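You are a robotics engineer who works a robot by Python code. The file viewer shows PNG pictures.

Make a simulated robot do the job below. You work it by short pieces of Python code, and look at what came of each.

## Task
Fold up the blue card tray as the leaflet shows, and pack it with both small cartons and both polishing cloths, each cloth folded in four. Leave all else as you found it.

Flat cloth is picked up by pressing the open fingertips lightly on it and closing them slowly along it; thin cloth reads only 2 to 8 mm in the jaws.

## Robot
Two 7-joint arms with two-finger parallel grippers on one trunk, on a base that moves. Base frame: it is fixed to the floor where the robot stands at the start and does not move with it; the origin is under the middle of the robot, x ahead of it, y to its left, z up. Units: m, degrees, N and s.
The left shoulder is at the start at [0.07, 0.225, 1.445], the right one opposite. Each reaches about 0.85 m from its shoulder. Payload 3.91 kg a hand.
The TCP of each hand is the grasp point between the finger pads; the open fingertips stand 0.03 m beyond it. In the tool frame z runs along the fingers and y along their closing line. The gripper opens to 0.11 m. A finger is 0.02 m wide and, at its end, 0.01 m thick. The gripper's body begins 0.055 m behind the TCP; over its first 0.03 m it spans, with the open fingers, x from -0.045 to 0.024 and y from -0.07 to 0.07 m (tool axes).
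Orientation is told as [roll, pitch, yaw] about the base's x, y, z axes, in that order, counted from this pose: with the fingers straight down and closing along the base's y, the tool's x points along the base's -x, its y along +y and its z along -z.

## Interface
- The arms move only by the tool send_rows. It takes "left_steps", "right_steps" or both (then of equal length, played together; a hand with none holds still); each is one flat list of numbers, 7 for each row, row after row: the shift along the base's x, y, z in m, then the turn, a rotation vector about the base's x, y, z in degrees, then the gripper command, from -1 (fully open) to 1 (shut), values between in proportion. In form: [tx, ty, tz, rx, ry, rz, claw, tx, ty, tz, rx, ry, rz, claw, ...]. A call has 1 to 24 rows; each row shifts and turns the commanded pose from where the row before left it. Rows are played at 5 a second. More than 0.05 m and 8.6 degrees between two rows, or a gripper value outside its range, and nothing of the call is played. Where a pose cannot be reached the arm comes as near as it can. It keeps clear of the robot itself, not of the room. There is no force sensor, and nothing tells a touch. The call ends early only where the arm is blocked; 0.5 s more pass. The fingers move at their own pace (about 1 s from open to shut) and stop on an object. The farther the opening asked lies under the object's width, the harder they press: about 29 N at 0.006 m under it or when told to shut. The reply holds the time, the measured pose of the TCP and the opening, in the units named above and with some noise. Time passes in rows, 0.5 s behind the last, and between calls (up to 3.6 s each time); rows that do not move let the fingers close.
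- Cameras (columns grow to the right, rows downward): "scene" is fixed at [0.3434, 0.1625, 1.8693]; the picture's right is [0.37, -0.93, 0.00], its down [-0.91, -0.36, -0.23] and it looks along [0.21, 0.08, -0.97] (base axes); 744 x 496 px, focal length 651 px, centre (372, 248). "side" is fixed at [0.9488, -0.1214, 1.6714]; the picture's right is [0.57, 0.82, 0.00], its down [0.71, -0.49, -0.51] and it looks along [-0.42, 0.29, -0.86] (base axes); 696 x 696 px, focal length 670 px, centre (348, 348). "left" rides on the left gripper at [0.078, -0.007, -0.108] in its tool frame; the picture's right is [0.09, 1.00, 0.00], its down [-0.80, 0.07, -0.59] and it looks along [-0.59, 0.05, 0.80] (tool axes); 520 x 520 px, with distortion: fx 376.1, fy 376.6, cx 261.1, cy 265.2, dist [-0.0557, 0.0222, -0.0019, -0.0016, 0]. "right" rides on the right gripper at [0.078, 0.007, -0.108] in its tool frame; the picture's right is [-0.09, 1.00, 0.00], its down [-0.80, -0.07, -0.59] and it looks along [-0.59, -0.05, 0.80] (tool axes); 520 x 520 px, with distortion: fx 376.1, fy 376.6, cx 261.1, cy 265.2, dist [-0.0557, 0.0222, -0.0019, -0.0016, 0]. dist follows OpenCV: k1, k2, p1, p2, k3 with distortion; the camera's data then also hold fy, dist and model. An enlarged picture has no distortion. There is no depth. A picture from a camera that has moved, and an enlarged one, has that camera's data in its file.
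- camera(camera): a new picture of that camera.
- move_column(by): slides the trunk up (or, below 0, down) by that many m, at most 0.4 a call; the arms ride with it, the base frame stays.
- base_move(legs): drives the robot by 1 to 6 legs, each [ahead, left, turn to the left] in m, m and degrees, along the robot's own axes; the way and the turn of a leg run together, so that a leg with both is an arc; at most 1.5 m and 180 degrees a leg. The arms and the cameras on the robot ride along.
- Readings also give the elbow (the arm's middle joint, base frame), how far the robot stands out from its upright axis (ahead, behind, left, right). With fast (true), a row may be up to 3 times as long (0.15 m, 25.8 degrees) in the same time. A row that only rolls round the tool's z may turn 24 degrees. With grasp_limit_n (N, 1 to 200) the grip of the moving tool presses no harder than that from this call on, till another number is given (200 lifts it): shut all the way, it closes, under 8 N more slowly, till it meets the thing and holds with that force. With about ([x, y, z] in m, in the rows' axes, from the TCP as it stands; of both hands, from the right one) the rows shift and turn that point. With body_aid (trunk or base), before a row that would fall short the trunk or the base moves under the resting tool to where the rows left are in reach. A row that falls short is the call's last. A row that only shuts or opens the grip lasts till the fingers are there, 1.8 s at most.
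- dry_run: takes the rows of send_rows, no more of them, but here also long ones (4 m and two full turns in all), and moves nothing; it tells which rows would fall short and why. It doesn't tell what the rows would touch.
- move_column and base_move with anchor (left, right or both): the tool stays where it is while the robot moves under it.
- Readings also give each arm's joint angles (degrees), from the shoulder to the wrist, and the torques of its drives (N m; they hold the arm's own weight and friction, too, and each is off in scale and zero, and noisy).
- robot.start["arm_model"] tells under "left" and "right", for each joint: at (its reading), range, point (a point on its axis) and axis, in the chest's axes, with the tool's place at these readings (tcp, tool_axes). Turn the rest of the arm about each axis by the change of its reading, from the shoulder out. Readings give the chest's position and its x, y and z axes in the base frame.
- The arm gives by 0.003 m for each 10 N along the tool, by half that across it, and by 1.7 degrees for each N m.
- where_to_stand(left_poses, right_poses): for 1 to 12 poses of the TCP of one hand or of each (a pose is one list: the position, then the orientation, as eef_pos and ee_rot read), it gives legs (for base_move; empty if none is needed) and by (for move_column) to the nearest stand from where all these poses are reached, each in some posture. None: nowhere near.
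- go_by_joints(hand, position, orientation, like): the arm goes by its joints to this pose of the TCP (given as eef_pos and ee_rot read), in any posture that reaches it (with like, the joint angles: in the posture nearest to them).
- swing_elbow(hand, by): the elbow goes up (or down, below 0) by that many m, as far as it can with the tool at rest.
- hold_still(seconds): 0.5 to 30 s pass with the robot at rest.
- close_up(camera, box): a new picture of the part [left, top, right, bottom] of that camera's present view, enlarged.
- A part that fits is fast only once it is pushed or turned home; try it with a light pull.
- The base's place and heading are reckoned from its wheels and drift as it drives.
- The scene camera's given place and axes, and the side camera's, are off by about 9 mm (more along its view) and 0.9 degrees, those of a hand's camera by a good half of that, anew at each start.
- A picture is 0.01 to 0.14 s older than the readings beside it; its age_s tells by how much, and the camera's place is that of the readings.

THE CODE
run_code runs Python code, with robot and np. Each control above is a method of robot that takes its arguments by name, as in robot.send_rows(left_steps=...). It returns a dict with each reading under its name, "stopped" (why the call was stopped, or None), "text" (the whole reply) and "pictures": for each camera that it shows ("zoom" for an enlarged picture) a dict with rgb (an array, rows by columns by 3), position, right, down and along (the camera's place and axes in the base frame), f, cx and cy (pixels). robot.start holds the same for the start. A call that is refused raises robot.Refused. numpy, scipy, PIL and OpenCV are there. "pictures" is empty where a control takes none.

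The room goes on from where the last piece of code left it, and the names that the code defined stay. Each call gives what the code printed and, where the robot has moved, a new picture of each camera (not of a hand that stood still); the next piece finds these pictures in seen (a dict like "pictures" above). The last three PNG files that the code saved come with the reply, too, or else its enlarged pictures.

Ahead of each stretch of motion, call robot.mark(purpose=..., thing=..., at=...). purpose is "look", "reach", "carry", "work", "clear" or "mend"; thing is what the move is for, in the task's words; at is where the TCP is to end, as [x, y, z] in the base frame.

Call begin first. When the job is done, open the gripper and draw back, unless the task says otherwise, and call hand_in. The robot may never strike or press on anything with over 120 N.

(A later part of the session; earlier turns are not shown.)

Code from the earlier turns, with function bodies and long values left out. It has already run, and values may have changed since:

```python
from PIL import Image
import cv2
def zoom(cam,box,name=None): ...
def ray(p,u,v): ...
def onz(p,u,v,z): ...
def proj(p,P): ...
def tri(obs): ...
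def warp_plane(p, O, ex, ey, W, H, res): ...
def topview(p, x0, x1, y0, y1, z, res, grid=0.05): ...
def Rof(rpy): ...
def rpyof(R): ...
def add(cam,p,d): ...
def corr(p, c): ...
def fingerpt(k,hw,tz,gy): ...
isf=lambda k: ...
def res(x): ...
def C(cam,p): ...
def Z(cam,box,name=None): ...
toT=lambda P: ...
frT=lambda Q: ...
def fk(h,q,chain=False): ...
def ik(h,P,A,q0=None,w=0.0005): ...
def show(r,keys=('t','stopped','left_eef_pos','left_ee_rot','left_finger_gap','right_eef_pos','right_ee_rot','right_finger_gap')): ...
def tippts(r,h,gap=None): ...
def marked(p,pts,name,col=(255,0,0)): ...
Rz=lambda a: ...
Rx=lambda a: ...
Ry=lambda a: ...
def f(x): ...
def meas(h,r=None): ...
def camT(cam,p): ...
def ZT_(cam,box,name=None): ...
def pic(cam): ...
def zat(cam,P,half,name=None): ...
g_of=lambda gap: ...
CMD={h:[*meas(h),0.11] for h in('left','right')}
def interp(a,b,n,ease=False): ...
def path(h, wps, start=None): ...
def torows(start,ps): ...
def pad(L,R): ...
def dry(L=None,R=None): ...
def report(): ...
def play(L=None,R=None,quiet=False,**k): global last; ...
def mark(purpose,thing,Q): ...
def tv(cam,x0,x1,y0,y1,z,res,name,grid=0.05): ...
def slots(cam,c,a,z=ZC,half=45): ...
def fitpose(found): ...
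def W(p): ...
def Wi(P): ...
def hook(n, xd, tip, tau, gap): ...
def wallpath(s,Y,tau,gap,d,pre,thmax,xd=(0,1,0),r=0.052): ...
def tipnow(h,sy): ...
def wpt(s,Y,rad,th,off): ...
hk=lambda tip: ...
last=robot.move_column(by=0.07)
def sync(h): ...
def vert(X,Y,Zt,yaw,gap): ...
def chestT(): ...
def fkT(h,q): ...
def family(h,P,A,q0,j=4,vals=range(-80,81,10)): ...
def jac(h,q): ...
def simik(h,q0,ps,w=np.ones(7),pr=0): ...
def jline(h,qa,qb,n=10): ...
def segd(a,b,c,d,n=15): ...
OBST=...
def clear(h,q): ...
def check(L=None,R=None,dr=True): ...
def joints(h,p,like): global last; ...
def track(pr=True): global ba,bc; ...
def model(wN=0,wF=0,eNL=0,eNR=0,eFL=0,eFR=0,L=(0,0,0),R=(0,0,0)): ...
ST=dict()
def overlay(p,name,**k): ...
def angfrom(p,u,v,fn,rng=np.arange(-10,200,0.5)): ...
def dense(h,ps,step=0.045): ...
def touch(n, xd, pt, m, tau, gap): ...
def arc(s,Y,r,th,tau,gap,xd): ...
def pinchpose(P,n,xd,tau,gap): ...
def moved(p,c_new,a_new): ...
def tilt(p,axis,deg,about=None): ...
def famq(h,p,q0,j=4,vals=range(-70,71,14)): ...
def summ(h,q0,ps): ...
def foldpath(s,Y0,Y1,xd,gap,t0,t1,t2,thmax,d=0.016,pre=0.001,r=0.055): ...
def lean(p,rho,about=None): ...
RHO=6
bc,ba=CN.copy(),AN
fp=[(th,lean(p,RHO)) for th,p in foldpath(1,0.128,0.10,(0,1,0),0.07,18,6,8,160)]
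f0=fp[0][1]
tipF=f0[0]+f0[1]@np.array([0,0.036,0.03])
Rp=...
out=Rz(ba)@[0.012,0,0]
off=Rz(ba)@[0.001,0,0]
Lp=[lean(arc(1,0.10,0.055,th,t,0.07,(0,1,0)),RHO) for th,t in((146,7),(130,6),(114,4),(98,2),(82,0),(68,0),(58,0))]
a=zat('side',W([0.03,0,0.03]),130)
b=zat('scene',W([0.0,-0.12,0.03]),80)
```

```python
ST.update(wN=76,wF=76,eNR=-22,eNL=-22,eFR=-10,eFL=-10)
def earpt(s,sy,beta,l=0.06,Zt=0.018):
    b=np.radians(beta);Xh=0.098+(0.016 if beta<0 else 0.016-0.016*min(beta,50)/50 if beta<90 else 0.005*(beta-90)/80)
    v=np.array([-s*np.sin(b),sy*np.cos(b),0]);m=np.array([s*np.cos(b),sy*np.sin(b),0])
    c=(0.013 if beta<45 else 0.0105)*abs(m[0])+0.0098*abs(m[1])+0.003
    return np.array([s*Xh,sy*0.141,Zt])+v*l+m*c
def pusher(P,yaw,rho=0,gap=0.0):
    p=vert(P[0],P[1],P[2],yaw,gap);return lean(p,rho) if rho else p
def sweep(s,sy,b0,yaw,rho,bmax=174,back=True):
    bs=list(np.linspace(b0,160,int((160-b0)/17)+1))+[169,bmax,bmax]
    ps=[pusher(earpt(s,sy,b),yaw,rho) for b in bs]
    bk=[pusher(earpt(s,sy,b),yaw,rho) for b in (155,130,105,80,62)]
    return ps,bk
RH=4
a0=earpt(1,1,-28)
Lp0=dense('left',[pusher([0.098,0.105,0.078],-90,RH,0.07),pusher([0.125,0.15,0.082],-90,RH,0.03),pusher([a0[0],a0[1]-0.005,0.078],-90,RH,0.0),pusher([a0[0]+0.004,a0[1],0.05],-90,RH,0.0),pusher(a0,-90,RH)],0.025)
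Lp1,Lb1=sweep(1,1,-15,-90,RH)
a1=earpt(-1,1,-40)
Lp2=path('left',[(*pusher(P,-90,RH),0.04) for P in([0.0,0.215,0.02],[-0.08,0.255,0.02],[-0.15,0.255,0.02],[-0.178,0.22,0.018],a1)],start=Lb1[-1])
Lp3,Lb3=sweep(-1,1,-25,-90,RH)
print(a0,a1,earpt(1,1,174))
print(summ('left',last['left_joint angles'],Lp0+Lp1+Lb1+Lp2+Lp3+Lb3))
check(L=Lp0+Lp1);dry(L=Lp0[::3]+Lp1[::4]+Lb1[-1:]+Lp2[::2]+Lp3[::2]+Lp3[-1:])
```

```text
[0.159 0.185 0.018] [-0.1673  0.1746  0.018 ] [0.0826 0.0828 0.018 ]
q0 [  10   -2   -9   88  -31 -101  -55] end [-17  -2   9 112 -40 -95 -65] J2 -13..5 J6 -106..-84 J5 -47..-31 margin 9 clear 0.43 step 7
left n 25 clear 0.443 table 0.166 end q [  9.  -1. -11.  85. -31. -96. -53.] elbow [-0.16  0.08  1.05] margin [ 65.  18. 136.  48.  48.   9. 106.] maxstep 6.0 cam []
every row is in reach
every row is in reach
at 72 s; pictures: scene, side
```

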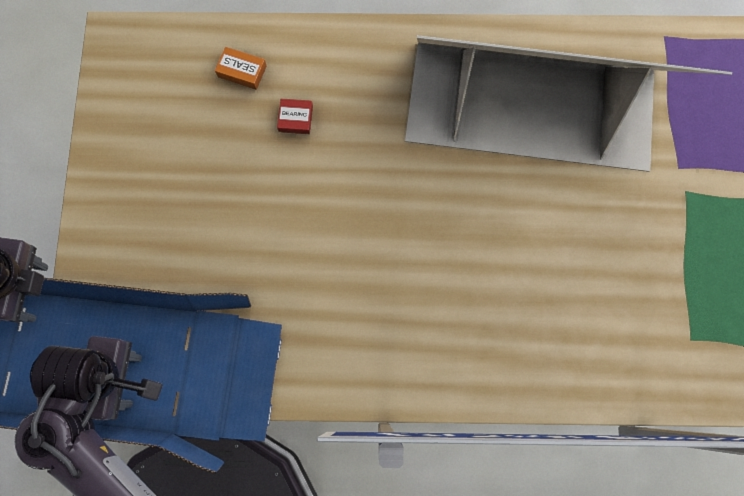

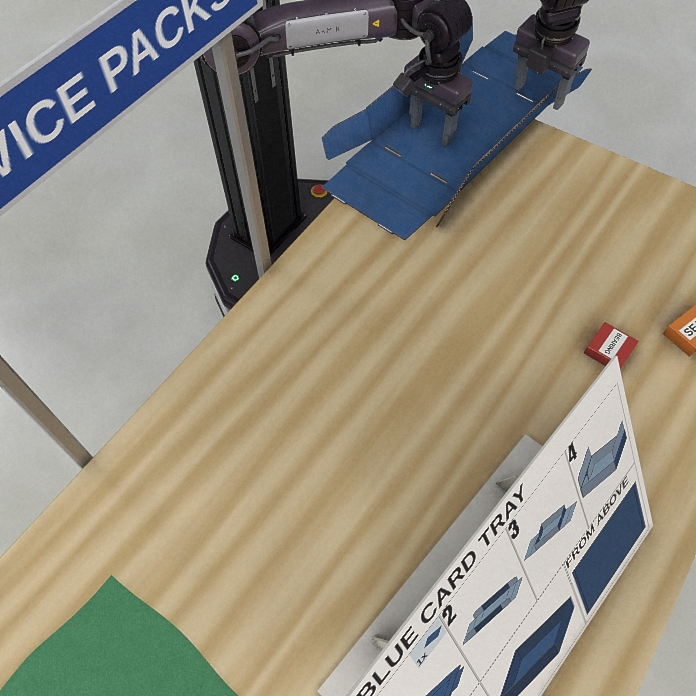

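```python
Lp0=dense('left',[pusher([0.100,0.103,0.062],-90,RH,0.06),pusher([0.106,0.112,0.08],-90,RH,0.04),pusher([0.125,0.145,0.084],-90,RH,0.0),pusher([a0[0],a0[1]-0.008,0.08],-90,RH,0.0),pusher([a0[0]+0.006,a0[1],0.055],-90,RH,0.0),pusher(a0,-90,RH)],0.022)
mark('reach','far left ear of the blue card tray',Lp0[-1][0]);play(L=Lp0,quiet=True)
mark('work','far left ear of the blue card tray',Lp1[-1][0]);play(L=dense('left',Lp1))
a=zat('side',W([0.03,0.1,0.03]),90);overlay(a,'z0.png',eFL=170)
Image.fromarray(pic('left')['rgb']).save('z1.png')
mark('clear','far left ear of the blue card tray',Lb1[-1][0]);play(L=dense('left',Lb1+Lp2[:2]))
a=zat('side',W([0.03,0.1,0.03]),90);overlay(a,'z2.png',eFL=80)
```

```text
t 77.2
left pos [ 0.176  -0.0181  0.87  ] err mm [-2.3 -0.8 -0.1] rot err [ 0.2 -0.   0. ] gap 0.0 q [8.3, -1.0, -11.6, 86.4, -31.6, -96.5, -52.4] tq [10.81, -2.6, 0.38, 8.04, 0.09, 0.11, 0.06] elbow [-0.157  0.079  1.051]
right pos [ 0.0576 -0.1457  0.8527] err mm [ 0.6  1.2 12.5] rot err [ 0.2 -0.   0. ] gap 0.0599 q [2.1, 2.5, -50.9, 93.0, 56.2, -94.0, -89.7] tq [-1.6, -1.36, 0.44, -2.87, -0.47, 1.14, 0.1] elbow [-0.198 -0.359  1.046]
t 79.2
left pos [0.1075 0.1229 0.872 ] err mm [-2.2  0.4 -0.1] rot err [ 0.1 -0.1 -0. ] gap 0.0 q [-7.1, -1.8, 12.5, 103.3, -40.3, -96.6, -68.1] tq [7.69, 1.6, -0.26, 7.3, 0.15, -0.06, 0.06] elbow [-0.238  0.083  1.045]
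right pos [ 0.0576 -0.1456  0.8527] err mm [ 0.7  1.3 12.5] rot err [ 0.2 -0.   0. ] gap 0.0599 q [2.1, 2.5, -50.8, 93.0, 56.2, -94.0, -89.7] tq [-1.5, -0.94, 0.0, -2.64, -0.43, 1.0, 0.12] elbow [-0.198 -0.359  1.046]
at 79 s; pictures: scene, left, side, z0.png, z1.png, z2.png
```

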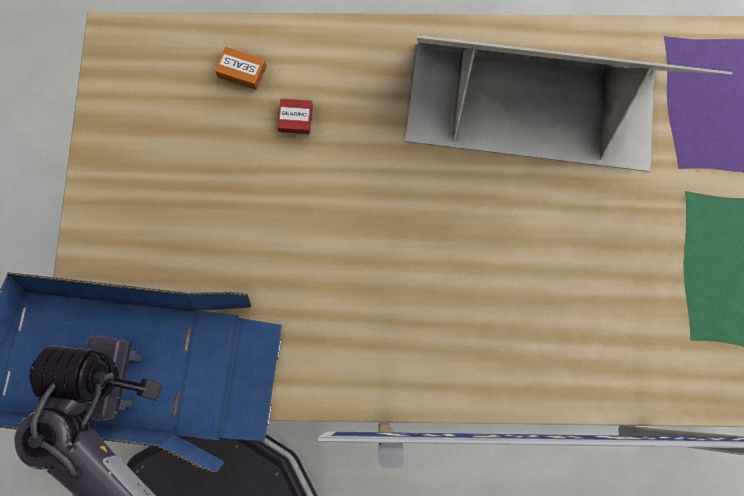

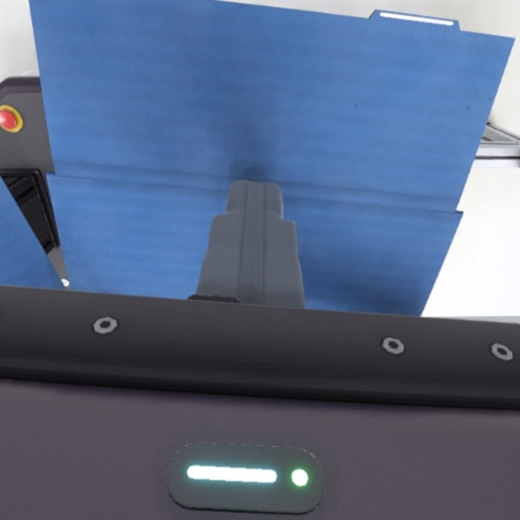

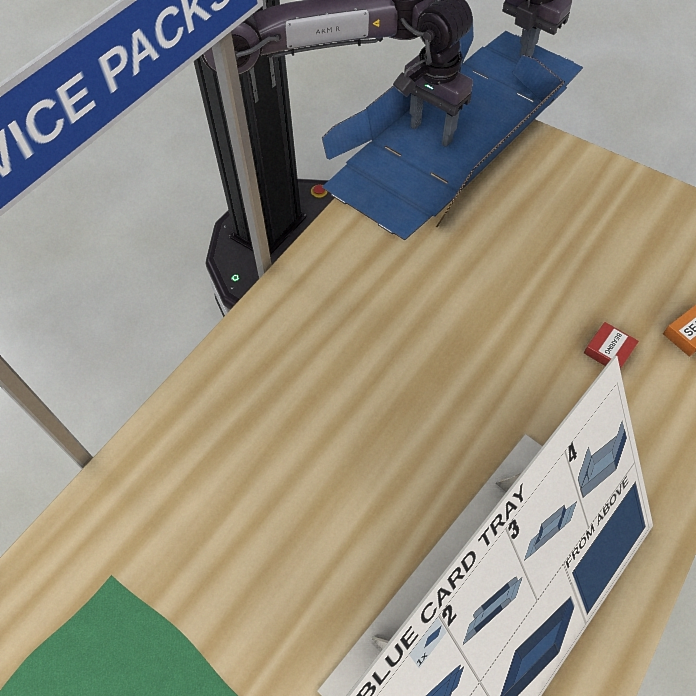

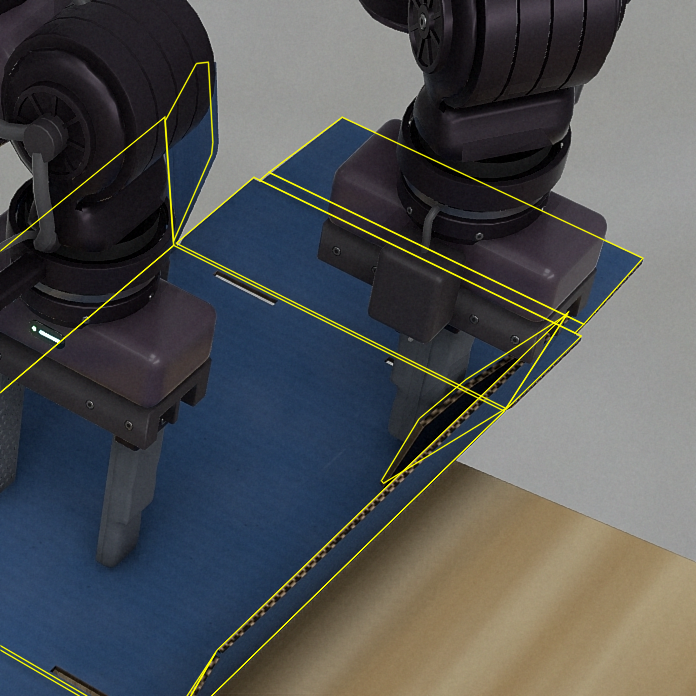

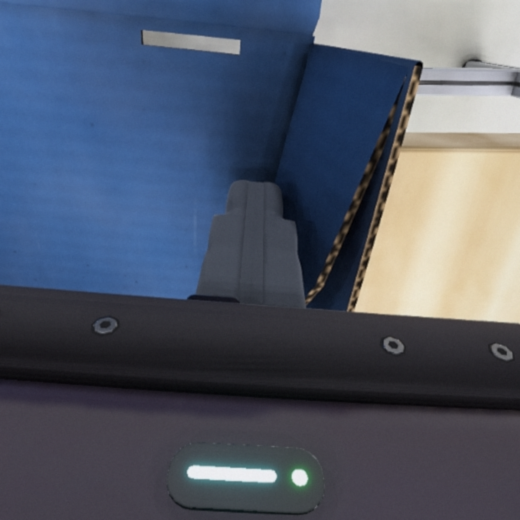

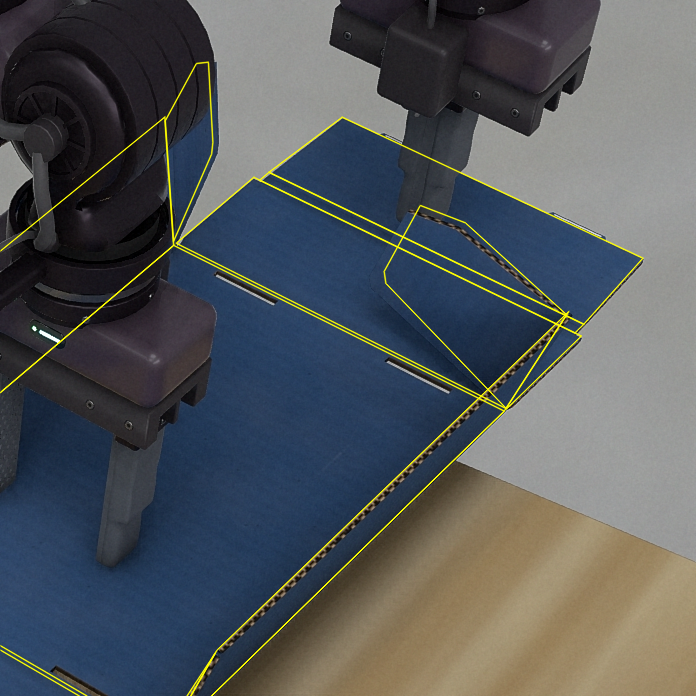

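```python
ST.update(eFL=82)
Lq=dense('left',Lp2[2:])
check(L=Lq+Lp3)
t=robot.dry_run(left_steps=torows(CMD['left'],(Lq+Lp3)[:24]))['text'];assert 'every row' in t
mark('reach','near left ear of the blue card tray',Lq[-1][0]);play(L=Lq,quiet=True)
Lq=dense('left',Lp3);t=robot.dry_run(left_steps=torows(CMD['left'],Lq))['text'];print(t);assert 'every row' in t
mark('work','near left ear of the blue card tray',Lp3[-1][0]);play(L=Lq)
Image.fromarray(pic('left')['rgb']).save('z1.png')
mark('clear','near left ear of the blue card tray',Lb3[-1][0]);play(L=dense('left',Lb3[:4]+[pusher(earpt(-1,1,66)+[0,0,0.012],-90,RH)]))
a=zat('side',W([0.0,0.1,0.03]),90);overlay(a,'z2.png',eNL=80)
```

```text
left n 23 clear 0.428 table 0.167 end q [-21.   5. -12. 115. -37. -95. -46.] elbow [-0.31  0.11  1.06] margin [ 26.  10. 117.  17.  36.  19.  92.] maxstep 7.0 cam []
every row is in reach
every row is in reach
t 85.3
left pos [ 0.0127 -0.0002  0.8703] err mm [-1.4  0.4  0.2] rot err [ 0.2 -0.3  0.1] gap 0.0 q [-21.0, 13.5, -22.8, 116.9, -5.4, -94.1, -64.0] tq [1.58, -1.44, -0.58, 7.06, -0.09, -0.15, 0.02] elbow [-0.307  0.151  1.065]
right pos [ 0.0578 -0.1454  0.8527] err mm [ 0.8  1.5 12.5] rot err [ 0.2 -0.   0. ] gap 0.0599 q [2.1, 2.4, -50.7, 92.9, 56.1, -93.9, -89.7] tq [-1.4, -0.89, -0.54, -2.36, -0.45, 0.68, 0.12] elbow [-0.199 -0.358  1.046]
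t 87.5
left pos [0.0553 0.0923 0.8823] err mm [-1.3 -0.6  0.2] rot err [ 0.1 -0.1 -0. ] gap 0.0 q [-19.8, 3.6, -0.9, 115.5, -10.5, -95.8, -83.0] tq [3.76, 0.21, 0.74, 7.74, 0.02, -0.1, -0.05] elbow [-0.302  0.108  1.057]
right pos [ 0.0578 -0.1453  0.8527] err mm [ 0.9  1.6 12.5] rot err [ 0.2 -0.   0. ] gap 0.0599 q [2.1, 2.4, -50.7, 92.8, 56.1, -93.9, -89.7] tq [-1.85, -0.9, -0.11, -2.67, -0.42, 0.79, 0.11] elbow [-0.199 -0.358  1.046]
at 88 s; pictures: scene, left, side, z1.png, z2.png
```

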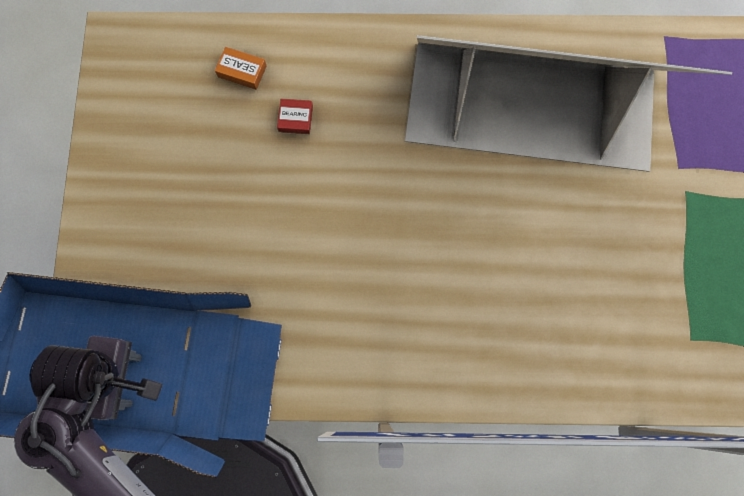

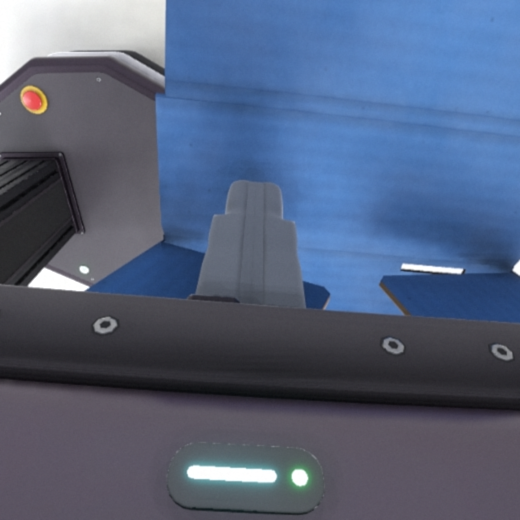

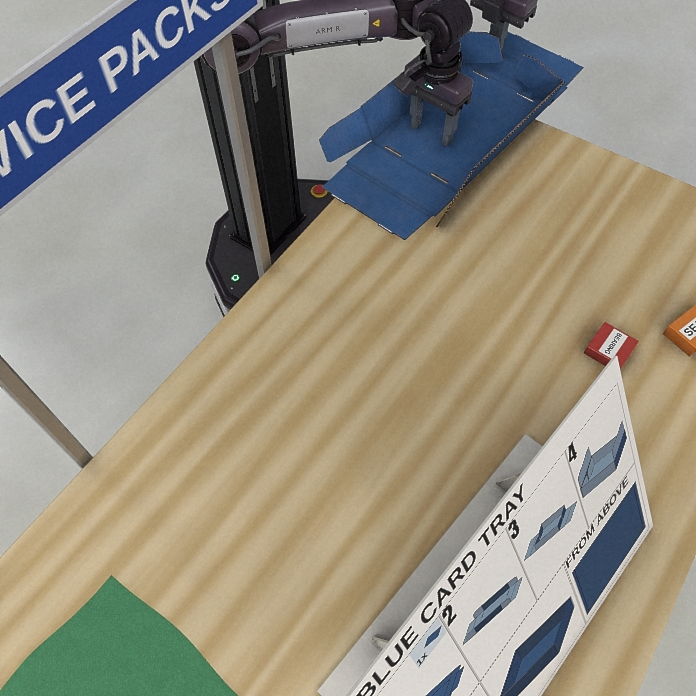

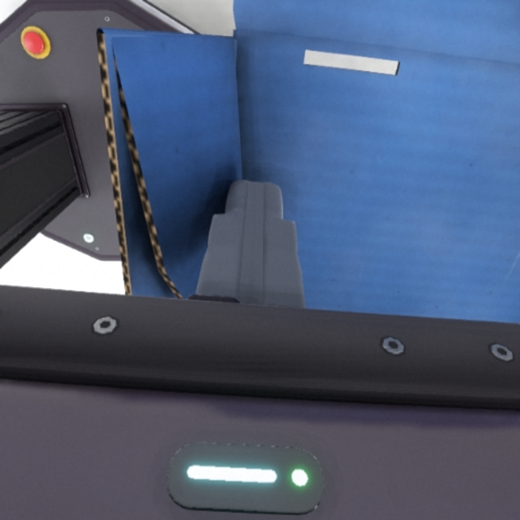

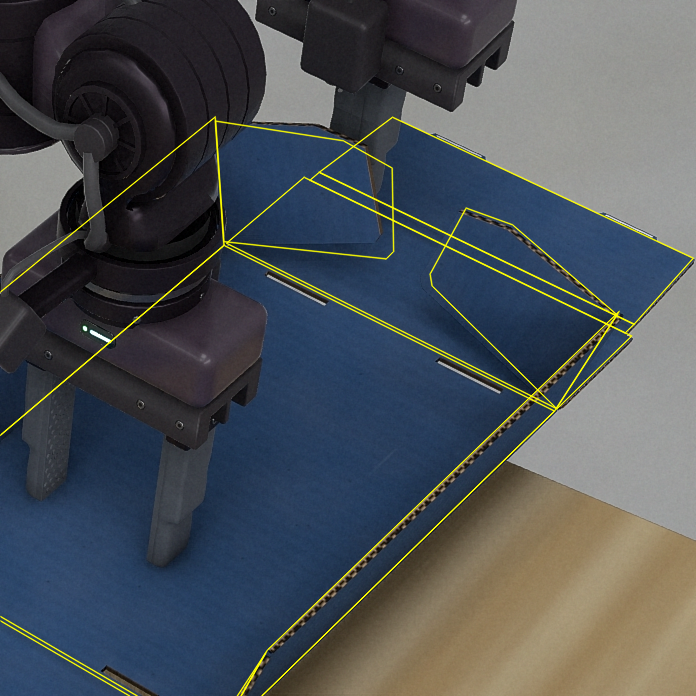

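```python
b=zat('scene',W([-0.09,-0.14,0.04]),50);overlay(b,'z0.png',wN=66)
a=zat('side',W([-0.05,-0.12,0.03]),80);overlay(a,'z1.png',wN=66)
c=zat('scene',W([0.09,-0.14,0.04]),50);overlay(c,'z2.png',wN=66)
```

```text
at 88 s; pictures: z0.png, z1.png, z2.png
```

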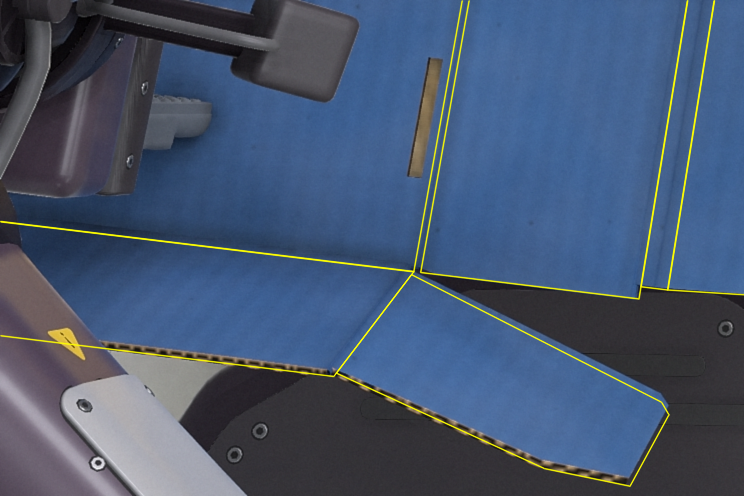

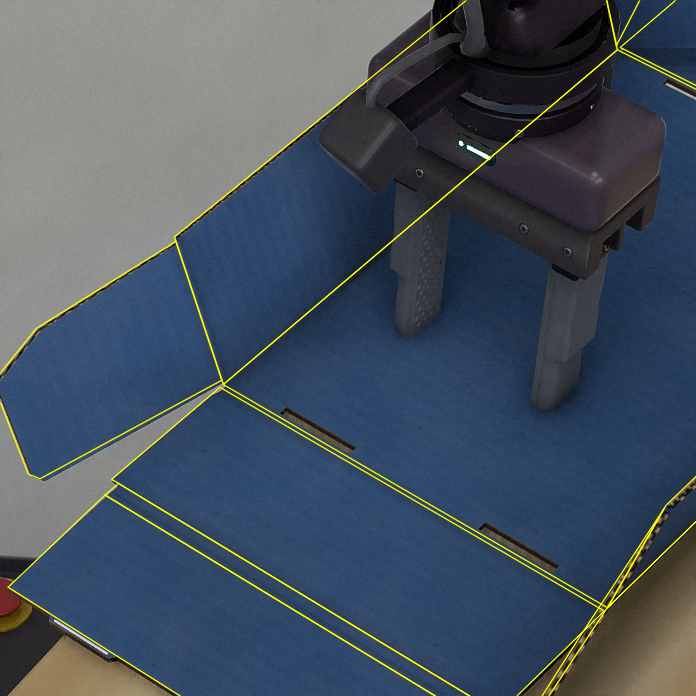

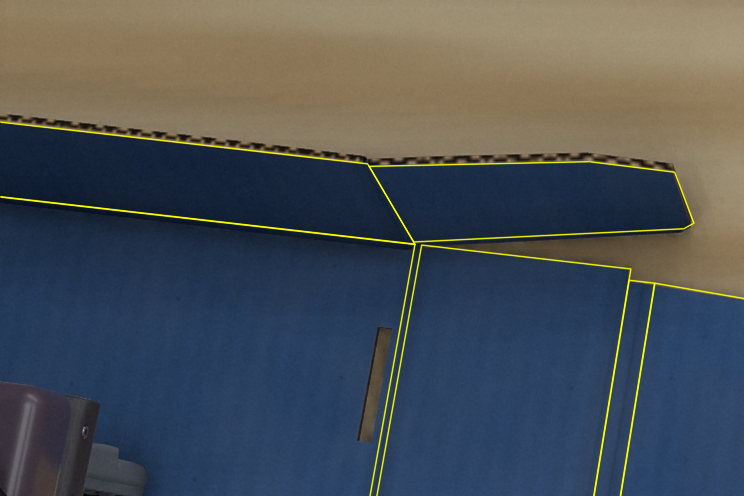

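```python
ST.update(wN=68,eNL=78)
import matplotlib;matplotlib.use('Agg');import matplotlib.pyplot as plt
fig,ax=plt.subplots(3,1,figsize=(12,10))
for cam,half in(('scene',42),('side',58)):
    acc=0
    for k in range(4):
        p=zat(cam,W([0.0,-0.21,0]),half+8)
        im=warp_plane(p,W([0.085,-0.125,0]),Rz(ba)@[0,-1,0],Rz(ba)@[-1,0,0],1750,1200,0.0001).astype(float);acc=acc+im/4
    y=125+np.arange(1750)*0.1
    pr_=acc[600:1100,:,2].mean(0);ax[0].plot(y,pr_/np.median(pr_))
    ax[1].plot(y,acc[250:430,:,2].mean(0)-acc[250:430,:,0].mean(0))
    ax[1].plot(y,acc[600:1100,:,2].mean(0)-acc[600:1100,:,0].mean(0),':')
ax[0].set_ylim(.8,1.1)
for x_ in ax[:2]: x_.set_xticks(np.arange(125,301,5));x_.grid();x_.tick_params(labelsize=7);x_.set_xlim(125,300)
ax[2].imshow(acc.astype(np.uint8)[:500],extent=(125,300,35,85))
plt.tight_layout();plt.savefig('z0.png');plt.close()
```

```text
Traceback (most recent call last):
  File "code58", line 3, in <module>
    import matplotlib;matplotlib.use('Agg');import matplotlib.pyplot as plt
    ^^^^^^^^^^^^^^^^^
ModuleNotFoundError: No module named 'matplotlib'
at 88 s; pictures: none, as the robot has not moved
```

```python
from scipy.ndimage import gaussian_filter1d as gf
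from scipy.signal import find_peaks
ims=[]
for cam,half in(('scene',50),('side',62)):
    acc=0
    for k in range(4):
        p=zat(cam,W([0.02,-0.21,0]),half)
        acc=acc+warp_plane(p,W([0.105,-0.125,0]),Rz(ba)@[0,-1,0],Rz(ba)@[-1,0,0],1750,1200,0.0001).astype(float)/4
    y=125+np.arange(1750)*0.1
    pr_=gf(acc[750:1150,:,2].mean(0),2);hp=gf(pr_,30)-pr_
    pk,_=find_peaks(hp,height=0.6);print(cam,[(round(y[i],1),round(hp[i],1)) for i in pk])
    for rows in((450,620),(800,1100)):
        d=acc[rows[0]:rows[1],:,2].mean(0)-acc[rows[0]:rows[1],:,0].mean(0);print('  edges',y[np.where(np.diff((d>10).astype(int)))[0]].round(1))
    im=np.clip((acc[:750]-10)*1.9,0,255).astype(np.uint8).copy()
    for yy in range(130,300,10): cv2.line(im,(int((yy-125)*10),0),(int((yy-125)*10),14),(255,0,0),1);cv2.putText(im,str(yy),(int((yy-125)*10)-14,30),0,0.5,(255,0,0),1)
    ims.append(im)
Image.fromarray(np.vstack(ims)).save('z0.png')
```

```text
scene [(np.float64(131.7), np.float64(1.4)), (np.float64(140.9), np.float64(1.6)), (np.float64(142.5), np.float64(6.5)), (np.float64(153.1), np.float64(1.5)), (np.float64(160.7), np.float64(1.4)), (np.float64(168.4), np.float64(1.4)), (np.float64(175.7), np.float64(1.5)), (np.float64(176.5), np.float64(1.4)), (np.float64(183.9), np.float64(1.5)), (np.float64(191.8), np.float64(2.0)), (np.float64(199.2), np.float64(2.0)), (np.float64(207.5), np.float64(0.7)), (np.float64(209.0), np.float64(0.7)), (np.float64(210.7), np.float64(6.4)), (np.float64(217.6), np.float64(8.3)), (np.float64(232.3), np.float64(1.8)), (np.float64(240.0), np.float64(1.8)), (np.float64(247.8), np.float64(2.0)), (np.float64(254.9), np.float64(1.6)), (np.float64(262.8), np.float64(1.8)), (np.float64(270.9), np.float64(1.5)), (np.float64(283.7), np.float64(25.1)), (np.float64(284.8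), np.float64(10.0))]
  edges [133.7 138.3 284.8 285.7 286.5]
  edges [283.5]
side [(np.float64(125.3), np.float64(1.8)), (np.float64(132.8), np.float64(1.0)), (np.float64(141.2), np.float64(1.6)), (np.float64(142.1), np.float64(1.6)), (np.float64(143.6), np.float64(7.1)), (np.float64(154.1), np.float64(1.3)), (np.float64(161.8), np.float64(1.4)), (np.float64(169.2), np.float64(1.6)), (np.float64(177.3), np.float64(1.6)), (np.float64(184.9), np.float64(1.8)), (np.float64(192.8), np.float64(2.2)), (np.float64(200.2), np.float64(1.7)), (np.float64(208.1), np.float64(1.0)), (np.float64(211.8), np.float64(6.8)), (np.float64(218.6), np.float64(9.0)), (np.float64(233.3), np.float64(1.9)), (np.float64(241.0), np.float64(1.9)), (np.float64(248.2), np.float64(1.8)), (np.float64(248.9), np.float64(1.9)), (np.float64(255.9), np.float64(1.7)), (np.float64(263.6), np.float64(1.9)), (np.float64(264.5), np.float64(1.8)), (np.float64(271.1), np.float64(1.6)), (np.float64(272.2), np.float64(1.5)), (np.float64(285.8), np.float64(60.1)), (np.float64(287.3), np.float64(0.6))]
  edges [134.5 139.4 285.7 286.6 287.3]
  edges [284.4]
at 88 s; pictures: z0.png
```

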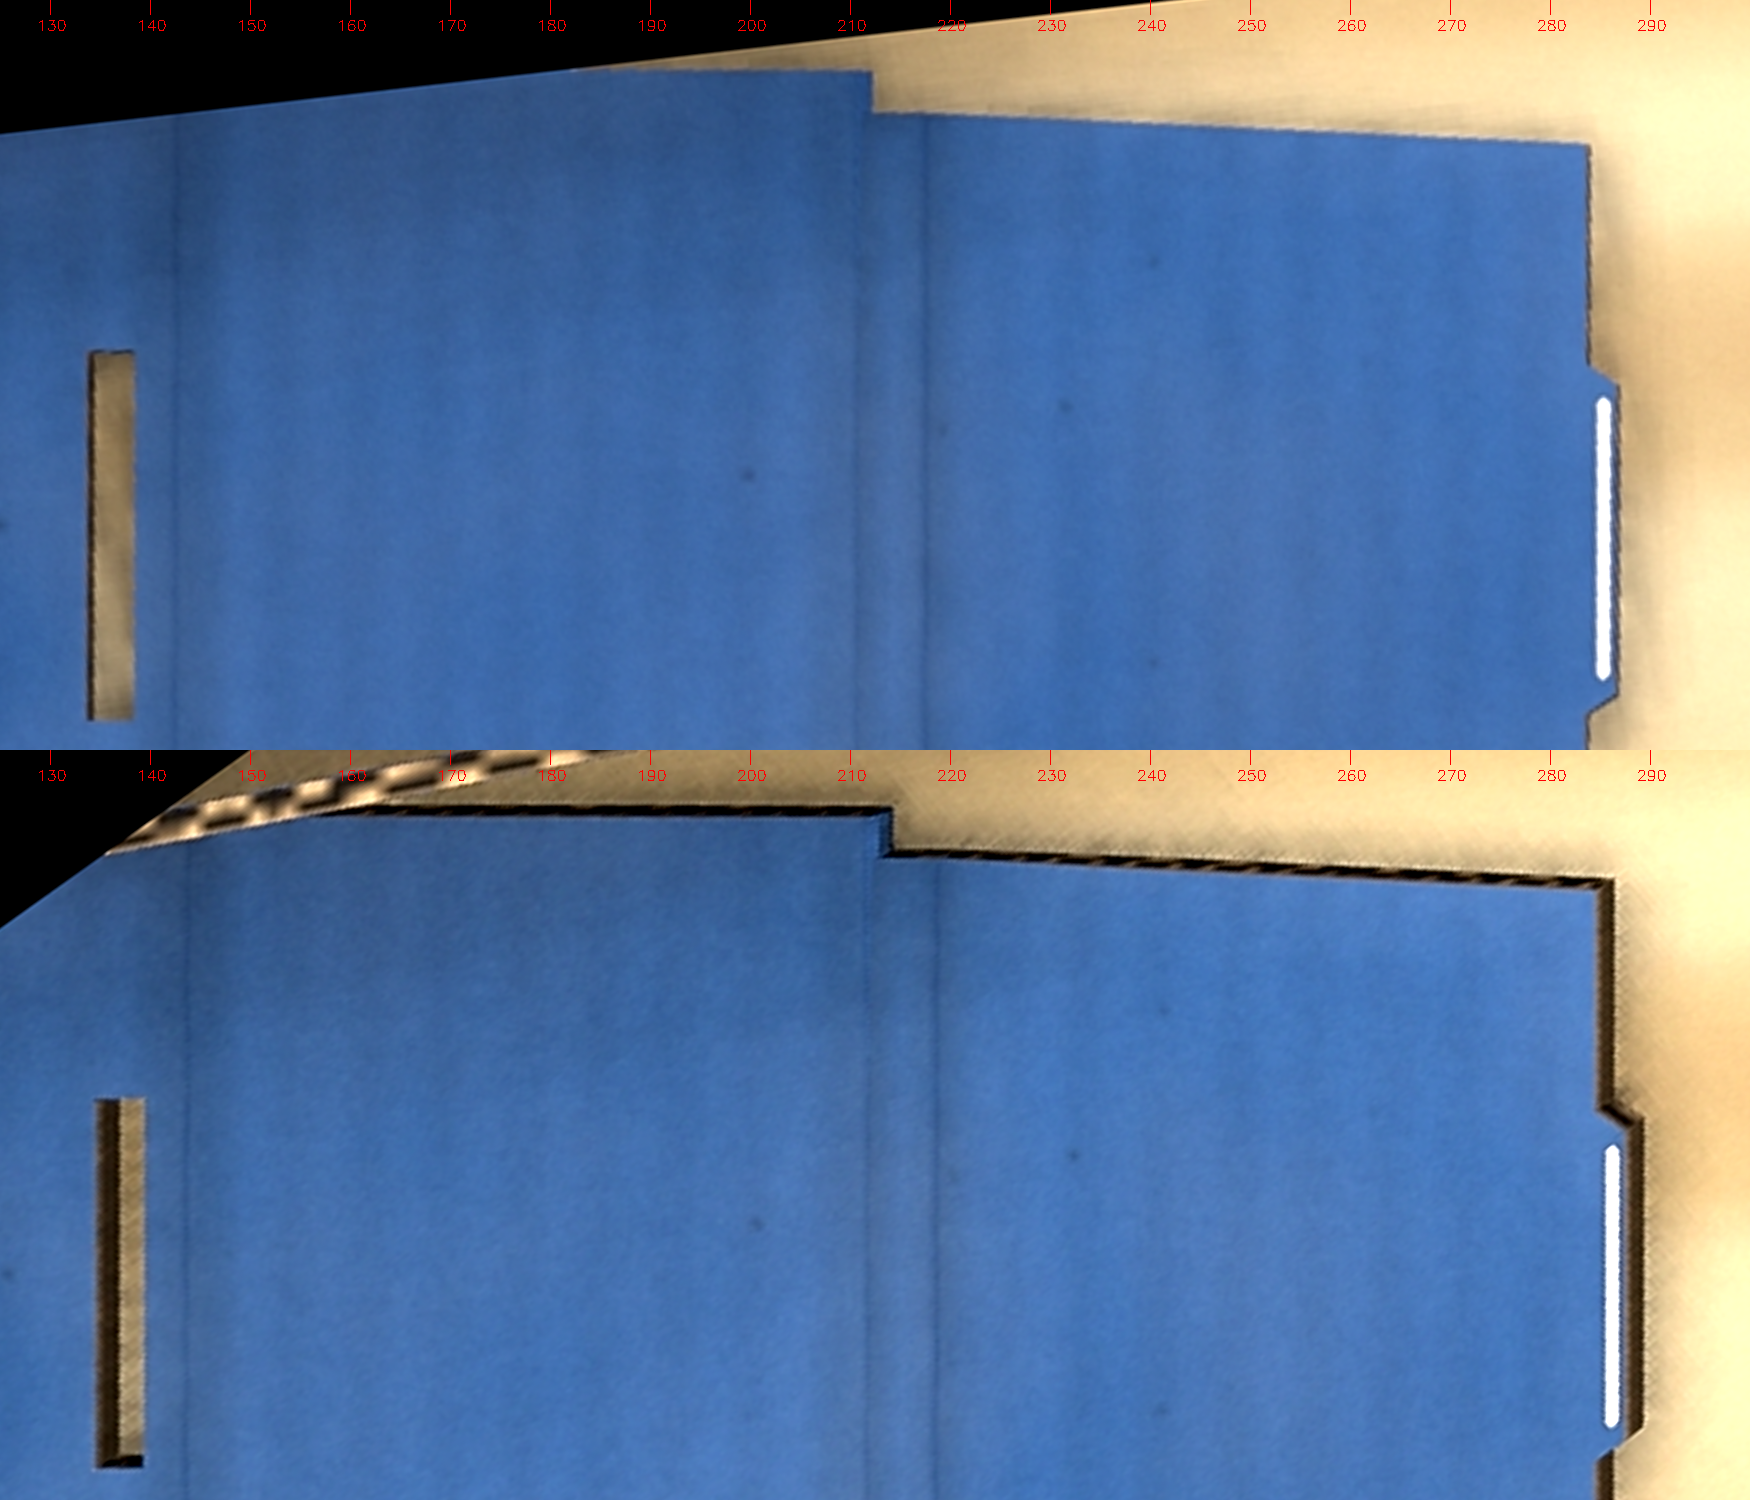

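```python
def model(wN=0,wF=0,eNL=0,eNR=0,eFL=0,eFR=0,L=(0,0,0),R=(0,0,0)):
    # mid-plane hinges, outline of the inner (blue top) face
    h=0.0016;polys={'base':np.array([[.0965,.142,0],[.0965,-.142,0],[-.0965,-.142,0],[-.0965,.142,0]])}
    for s,th,nm,ears in((-1,wN,'N',(eNL,eNR)),(1,wF,'F',(eFL,eFR))):
        a=np.radians(th);u=np.array([s*np.cos(a),0,np.sin(a)]);nn=np.array([-s*np.sin(a),0,np.cos(a)]);O=np.array([s*0.0977,0,-h]);Yv=np.array([0,1.,0])
        polys['w'+nm]=np.array([O+Yv*y+u*r+nn*h for y,r in((.141,0),(.141,.0668),(-.141,.0668),(-.141,0))])
        for sy,e,n2 in((1,ears[0],'L'),(-1,ears[1],'R')):
            b=np.radians(e);v=sy*Yv*np.cos(b)+nn*np.sin(b);m=nn*np.cos(b)-sy*Yv*np.sin(b)
            polys['e'+nm+n2]=np.array([O+Yv*sy*.1401+v*l+u*r+m*h for l,r in((0,.0024),(.0887,.0024),(.0926,.0067),(.0926,.049),(.068,.0603),(0,.065))])
    for sy,an,nm in((1,L,'L'),(-1,R,'R')):
        P=np.array([0,sy*.1435,-h]);t=0
        for k,(ln,w0,w1) in enumerate(((.0682,.098,.098),(.0069,.0943,.0943),(.0659,.0943,.0908))):
            t+=np.radians(an[k]);Q=P+ln*np.array([0,sy*np.cos(t),np.sin(t)]);X=np.array([1.,0,0]);m=h*np.array([0,-sy*np.sin(t),np.cos(t)])
            polys[nm+str(k)]=np.array([P+X*w0,Q+X*w1,Q-X*w1,P-X*w0])+m;P=Q
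    return polys
def ept(s,sy,b):
    P=earpt(s,sy,b,Zt=0.014);P[2]=0.014-0.007*np.clip((b-125)/35,0,1);return P
def sweep2(s,sy,b0,yaw,rho,bmax=174):
    bs=list(np.linspace(b0,160,int((160-b0)/17)+1))+[169,bmax,bmax]
    return [pusher(ept(s,sy,b),yaw,rho) for b in bs],[pusher(ept(s,sy,b),yaw,rho) for b in (155,130,105,80,62)]
a0=ept(1,-1,-28)
Rq0=dense('right',[[CMD['right'][0]+[0,0,0.014],CMD['right'][1],0.06],pusher([-0.02,-0.075,0.03],90,0,0.04),pusher([0.0,-0.11,0.06],90,0,0.0),pusher([0.05,-0.15,0.085],90),pusher([0.12,-0.175,0.085],90),pusher([a0[0]+0.004,a0[1],0.072],90),pusher([a0[0]+0.004,a0[1],0.04],90),pusher(a0,90)],0.035)
Lq0=dense('left',[pusher([-0.043,0.19,0.06],-90,4,0),pusher([-0.035,0.185,0.098],-90,4,0.02),pusher([-0.02,0.14,0.102],-90,4,0.05),pusher([-0.005,0.09,0.095],-90,3,0.06),pusher([0,0.055,0.06],-90,2,0.06),pusher([0,0.045,0.025],-90,0,0.06),pusher([0,0.045,0.005],-90,0,0.06),pusher([0,0.045,-0.004],-90,0,0.06),pusher([0,0.045,-0.011],-90,0,0.06)],0.035)
Rq1,Rb1=sweep2(1,-1,-15,90,0)
a1=ept(-1,-1,-42)
Rq2=path('right',[(*pusher(P,90),0.04) for P in([0.0,-0.215,0.02],[-0.08,-0.255,0.02],[-0.15,-0.258,0.02],[-0.185,-0.22,0.016],a1)],start=Rb1[-1])
Rq3,Rb3=sweep2(-1,-1,-25,90,0)
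print(len(Lq0),len(Rq0));check(Lq0,Rq0)
print(summ('right',last['right_joint angles'],Rq0+Rq1+Rb1+Rq2+Rq3+Rb3))
dry(Lq0[1::2]+[Lq0[-1]],Rq0[1::2]+Rq1[1::2]+[Rq1[-1]]+Rb1[1::2]+Rq2[::2])
```

```text
14 13
left n 14 clear 0.396 table 0.150 end q [ -7.   2. -20.  98.  -9. -91. -66.] elbow [-0.24  0.09  1.05] margin [ 49.  23. 127.  23.  73.   6.  85.] maxstep 5.0 cam []
right n 14 clear 0.107 table 0.158 end q [  19.   -5.  -16.   71.   47.  -91. -114.] elbow [-0.11 -0.33  1.07] margin [69. 18. 94. 40. 27.  4. 58.] maxstep 7.0 cam []
every row is in reach
q0 [  2   2 -51  93  56 -94 -90] end [  -9   17  -42  110   68  -96 -108] J2 -7..28 J6 -111..-80 J5 47..75 margin 4 clear 0.11 step 11
every row is in reach
at 88 s; pictures: scene, side
```

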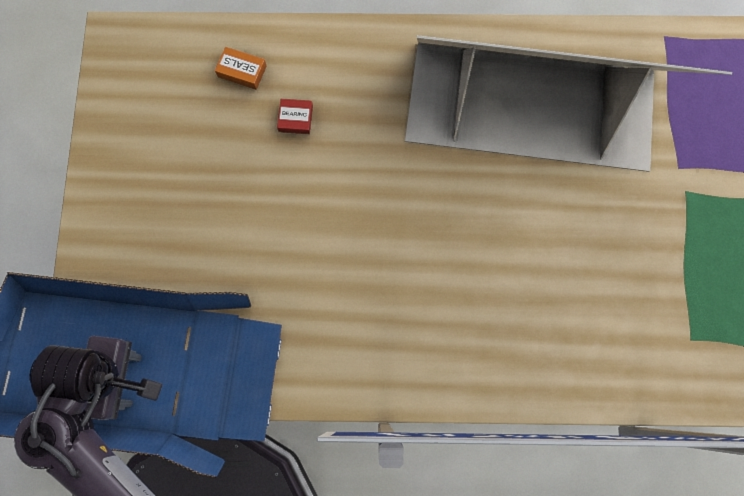

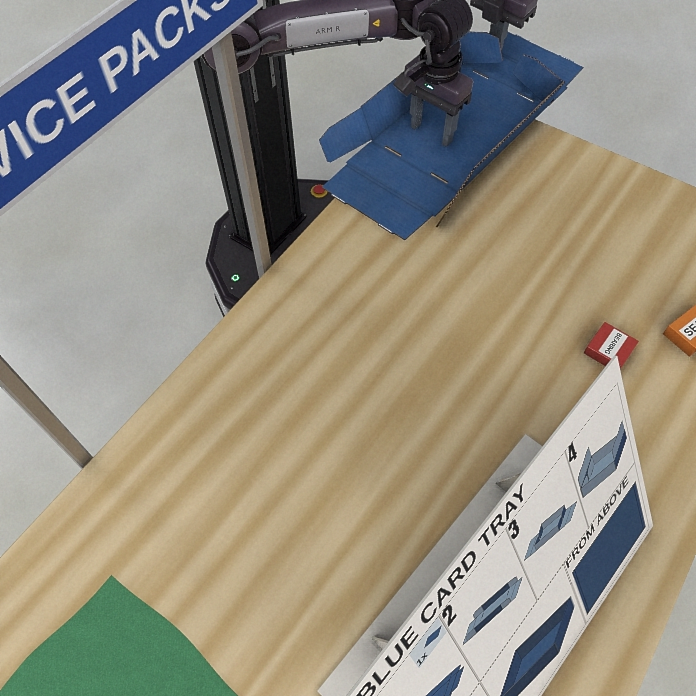

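```python
def clear(h,q):
    P,A,pts=fkT(h,q);cm=P+A@[0.078,0,-0.108];segs=[(pts[1],pts[3],.065),(pts[3],pts[5],.06),(pts[5],P-0.055*A[:,2],.07),(cm,cm+1e-4,.028)]
    d=min(segd(a,b,c,e)-r-r2 for a,b,r in segs for c,e,r2 in OBST)
    return d,min(pts[3][2],pts[4][2],pts[5][2])-0.06-0.82
def safe(L=None,R=None):
    L,R=pad(L,R);n=len(L or R);kw={}
    assert check(L,R,dr=False)
    idx=np.unique(np.linspace(0,n-1,min(n,24)).round().astype(int))
    if L: kw['left_steps']=torows(CMD['left'],[L[i] for i in idx])
    if R: kw['right_steps']=torows(CMD['right'],[R[i] for i in idx])
    t=robot.dry_run(**kw)['text'];assert 'every row' in t,t
mark('reach','far right ear of the blue card tray',Rq0[-1][0]);play(Lq0,Rq0);track()
Rq1,Rb1=sweep2(1,-1,-15,90,0);Rq=dense('right',Rq1);safe(R=Rq)
mark('work','far right ear of the blue card tray',Rq1[-1][0]);play(R=Rq)
Image.fromarray(pic('right')['rgb']).save('z0.png')
Rq=dense('right',Rb1+Rq2[:2]);safe(R=Rq)
mark('clear','far right ear of the blue card tray',Rq[-1][0]);play(R=Rq)
a=zat('side',W([0.0,-0.05,0.03]),110);overlay(a,'z1.png',eFR=82)
```

```text
t 91.4
left pos [ 0.0925 -0.0451  0.8527] err mm [ 0.1 -0.5 11.5] rot err [ 0.3 -0.   0.1] gap 0.0599 q [-7.1, 2.7, -21.4, 100.4, -6.6, -92.9, -67.3] tq [0.74, -0.71, -0.05, -0.79, 0.03, 1.63, 0.05] elbow [-0.238  0.096  1.045]
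right pos [ 0.2278 -0.2893  0.8659] err mm [ 0.6  0.3 -0.3] rot err [-0.  -0.1 -0.2] gap 0.0 q [18.8, -4.6, -16.9, 71.8, 50.7, -91.5, -117.5] tq [12.2, -2.71, 0.42, 6.93, -0.22, 0.05, 0.2] elbow [-0.108 -0.331  1.068]
track: too few 1
right n 14 clear 0.130 table 0.165 end q [  13.   -7.  -35.   76.   57.  -92. -106.] elbow [-0.14 -0.32  1.06] margin [ 69.  16. 108.  50.  23.  17.  54.] maxstep 5.0 cam []
t 94.4
left pos [ 0.0931 -0.0453  0.8527] err mm [ 0.7 -0.8 11.5] rot err [ 0.3 -0.1  0.1] gap 0.0599 q [-7.0, 2.7, -21.3, 100.1, -6.6, -92.7, -67.3] tq [0.27, -1.3, -0.94, -0.94, -0.05, 1.05, 0.07] elbow [-0.237  0.095  1.046]
right pos [ 0.1598 -0.181   0.8589] err mm [-1.8 -0.9 -0.3] rot err [-0.2  0.3 -0.2] gap 0.0 q [12.5, -6.1, -35.2, 77.5, 55.8, -92.9, -104.4] tq [12.86, -6.92, 0.18, 7.67, -0.52, 0.83, 0.11] elbow [-0.141 -0.318  1.059]
right n 7 clear 0.123 table 0.165 end q [  -6.   12.  -31.  106.   61.  -99. -113.] elbow [-0.24 -0.42  1.05] margin [ 60.  20. 108.  38.  23.  16.  59.] maxstep 7.0 cam []
t 97.1
left pos [ 0.0933 -0.0454  0.8527] err mm [ 1.  -0.9 11.5] rot err [ 0.3 -0.1  0.1] gap 0.0599 q [-7.0, 2.7, -21.4, 100.2, -6.6, -92.8, -67.3] tq [-0.07, -0.94, -0.5, -0.79, -0.09, 1.21, 0.03] elbow [-0.237  0.095  1.045]
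right pos [ 0.0659 -0.3029  0.8713] err mm [ 0.   0.3 -0.9] rot err [-0.  -0.1 -0.2] gap 0.0 q [-7.1, 12.7, -30.5, 106.6, 61.0, -98.1, -112.9] tq [4.66, -0.54, 1.7, 7.04, -0.14, -0.06, 0.08] elbow [-0.241 -0.418  1.051]
at 97 s; pictures: scene, right, left, side, z0.png, z1.png
```

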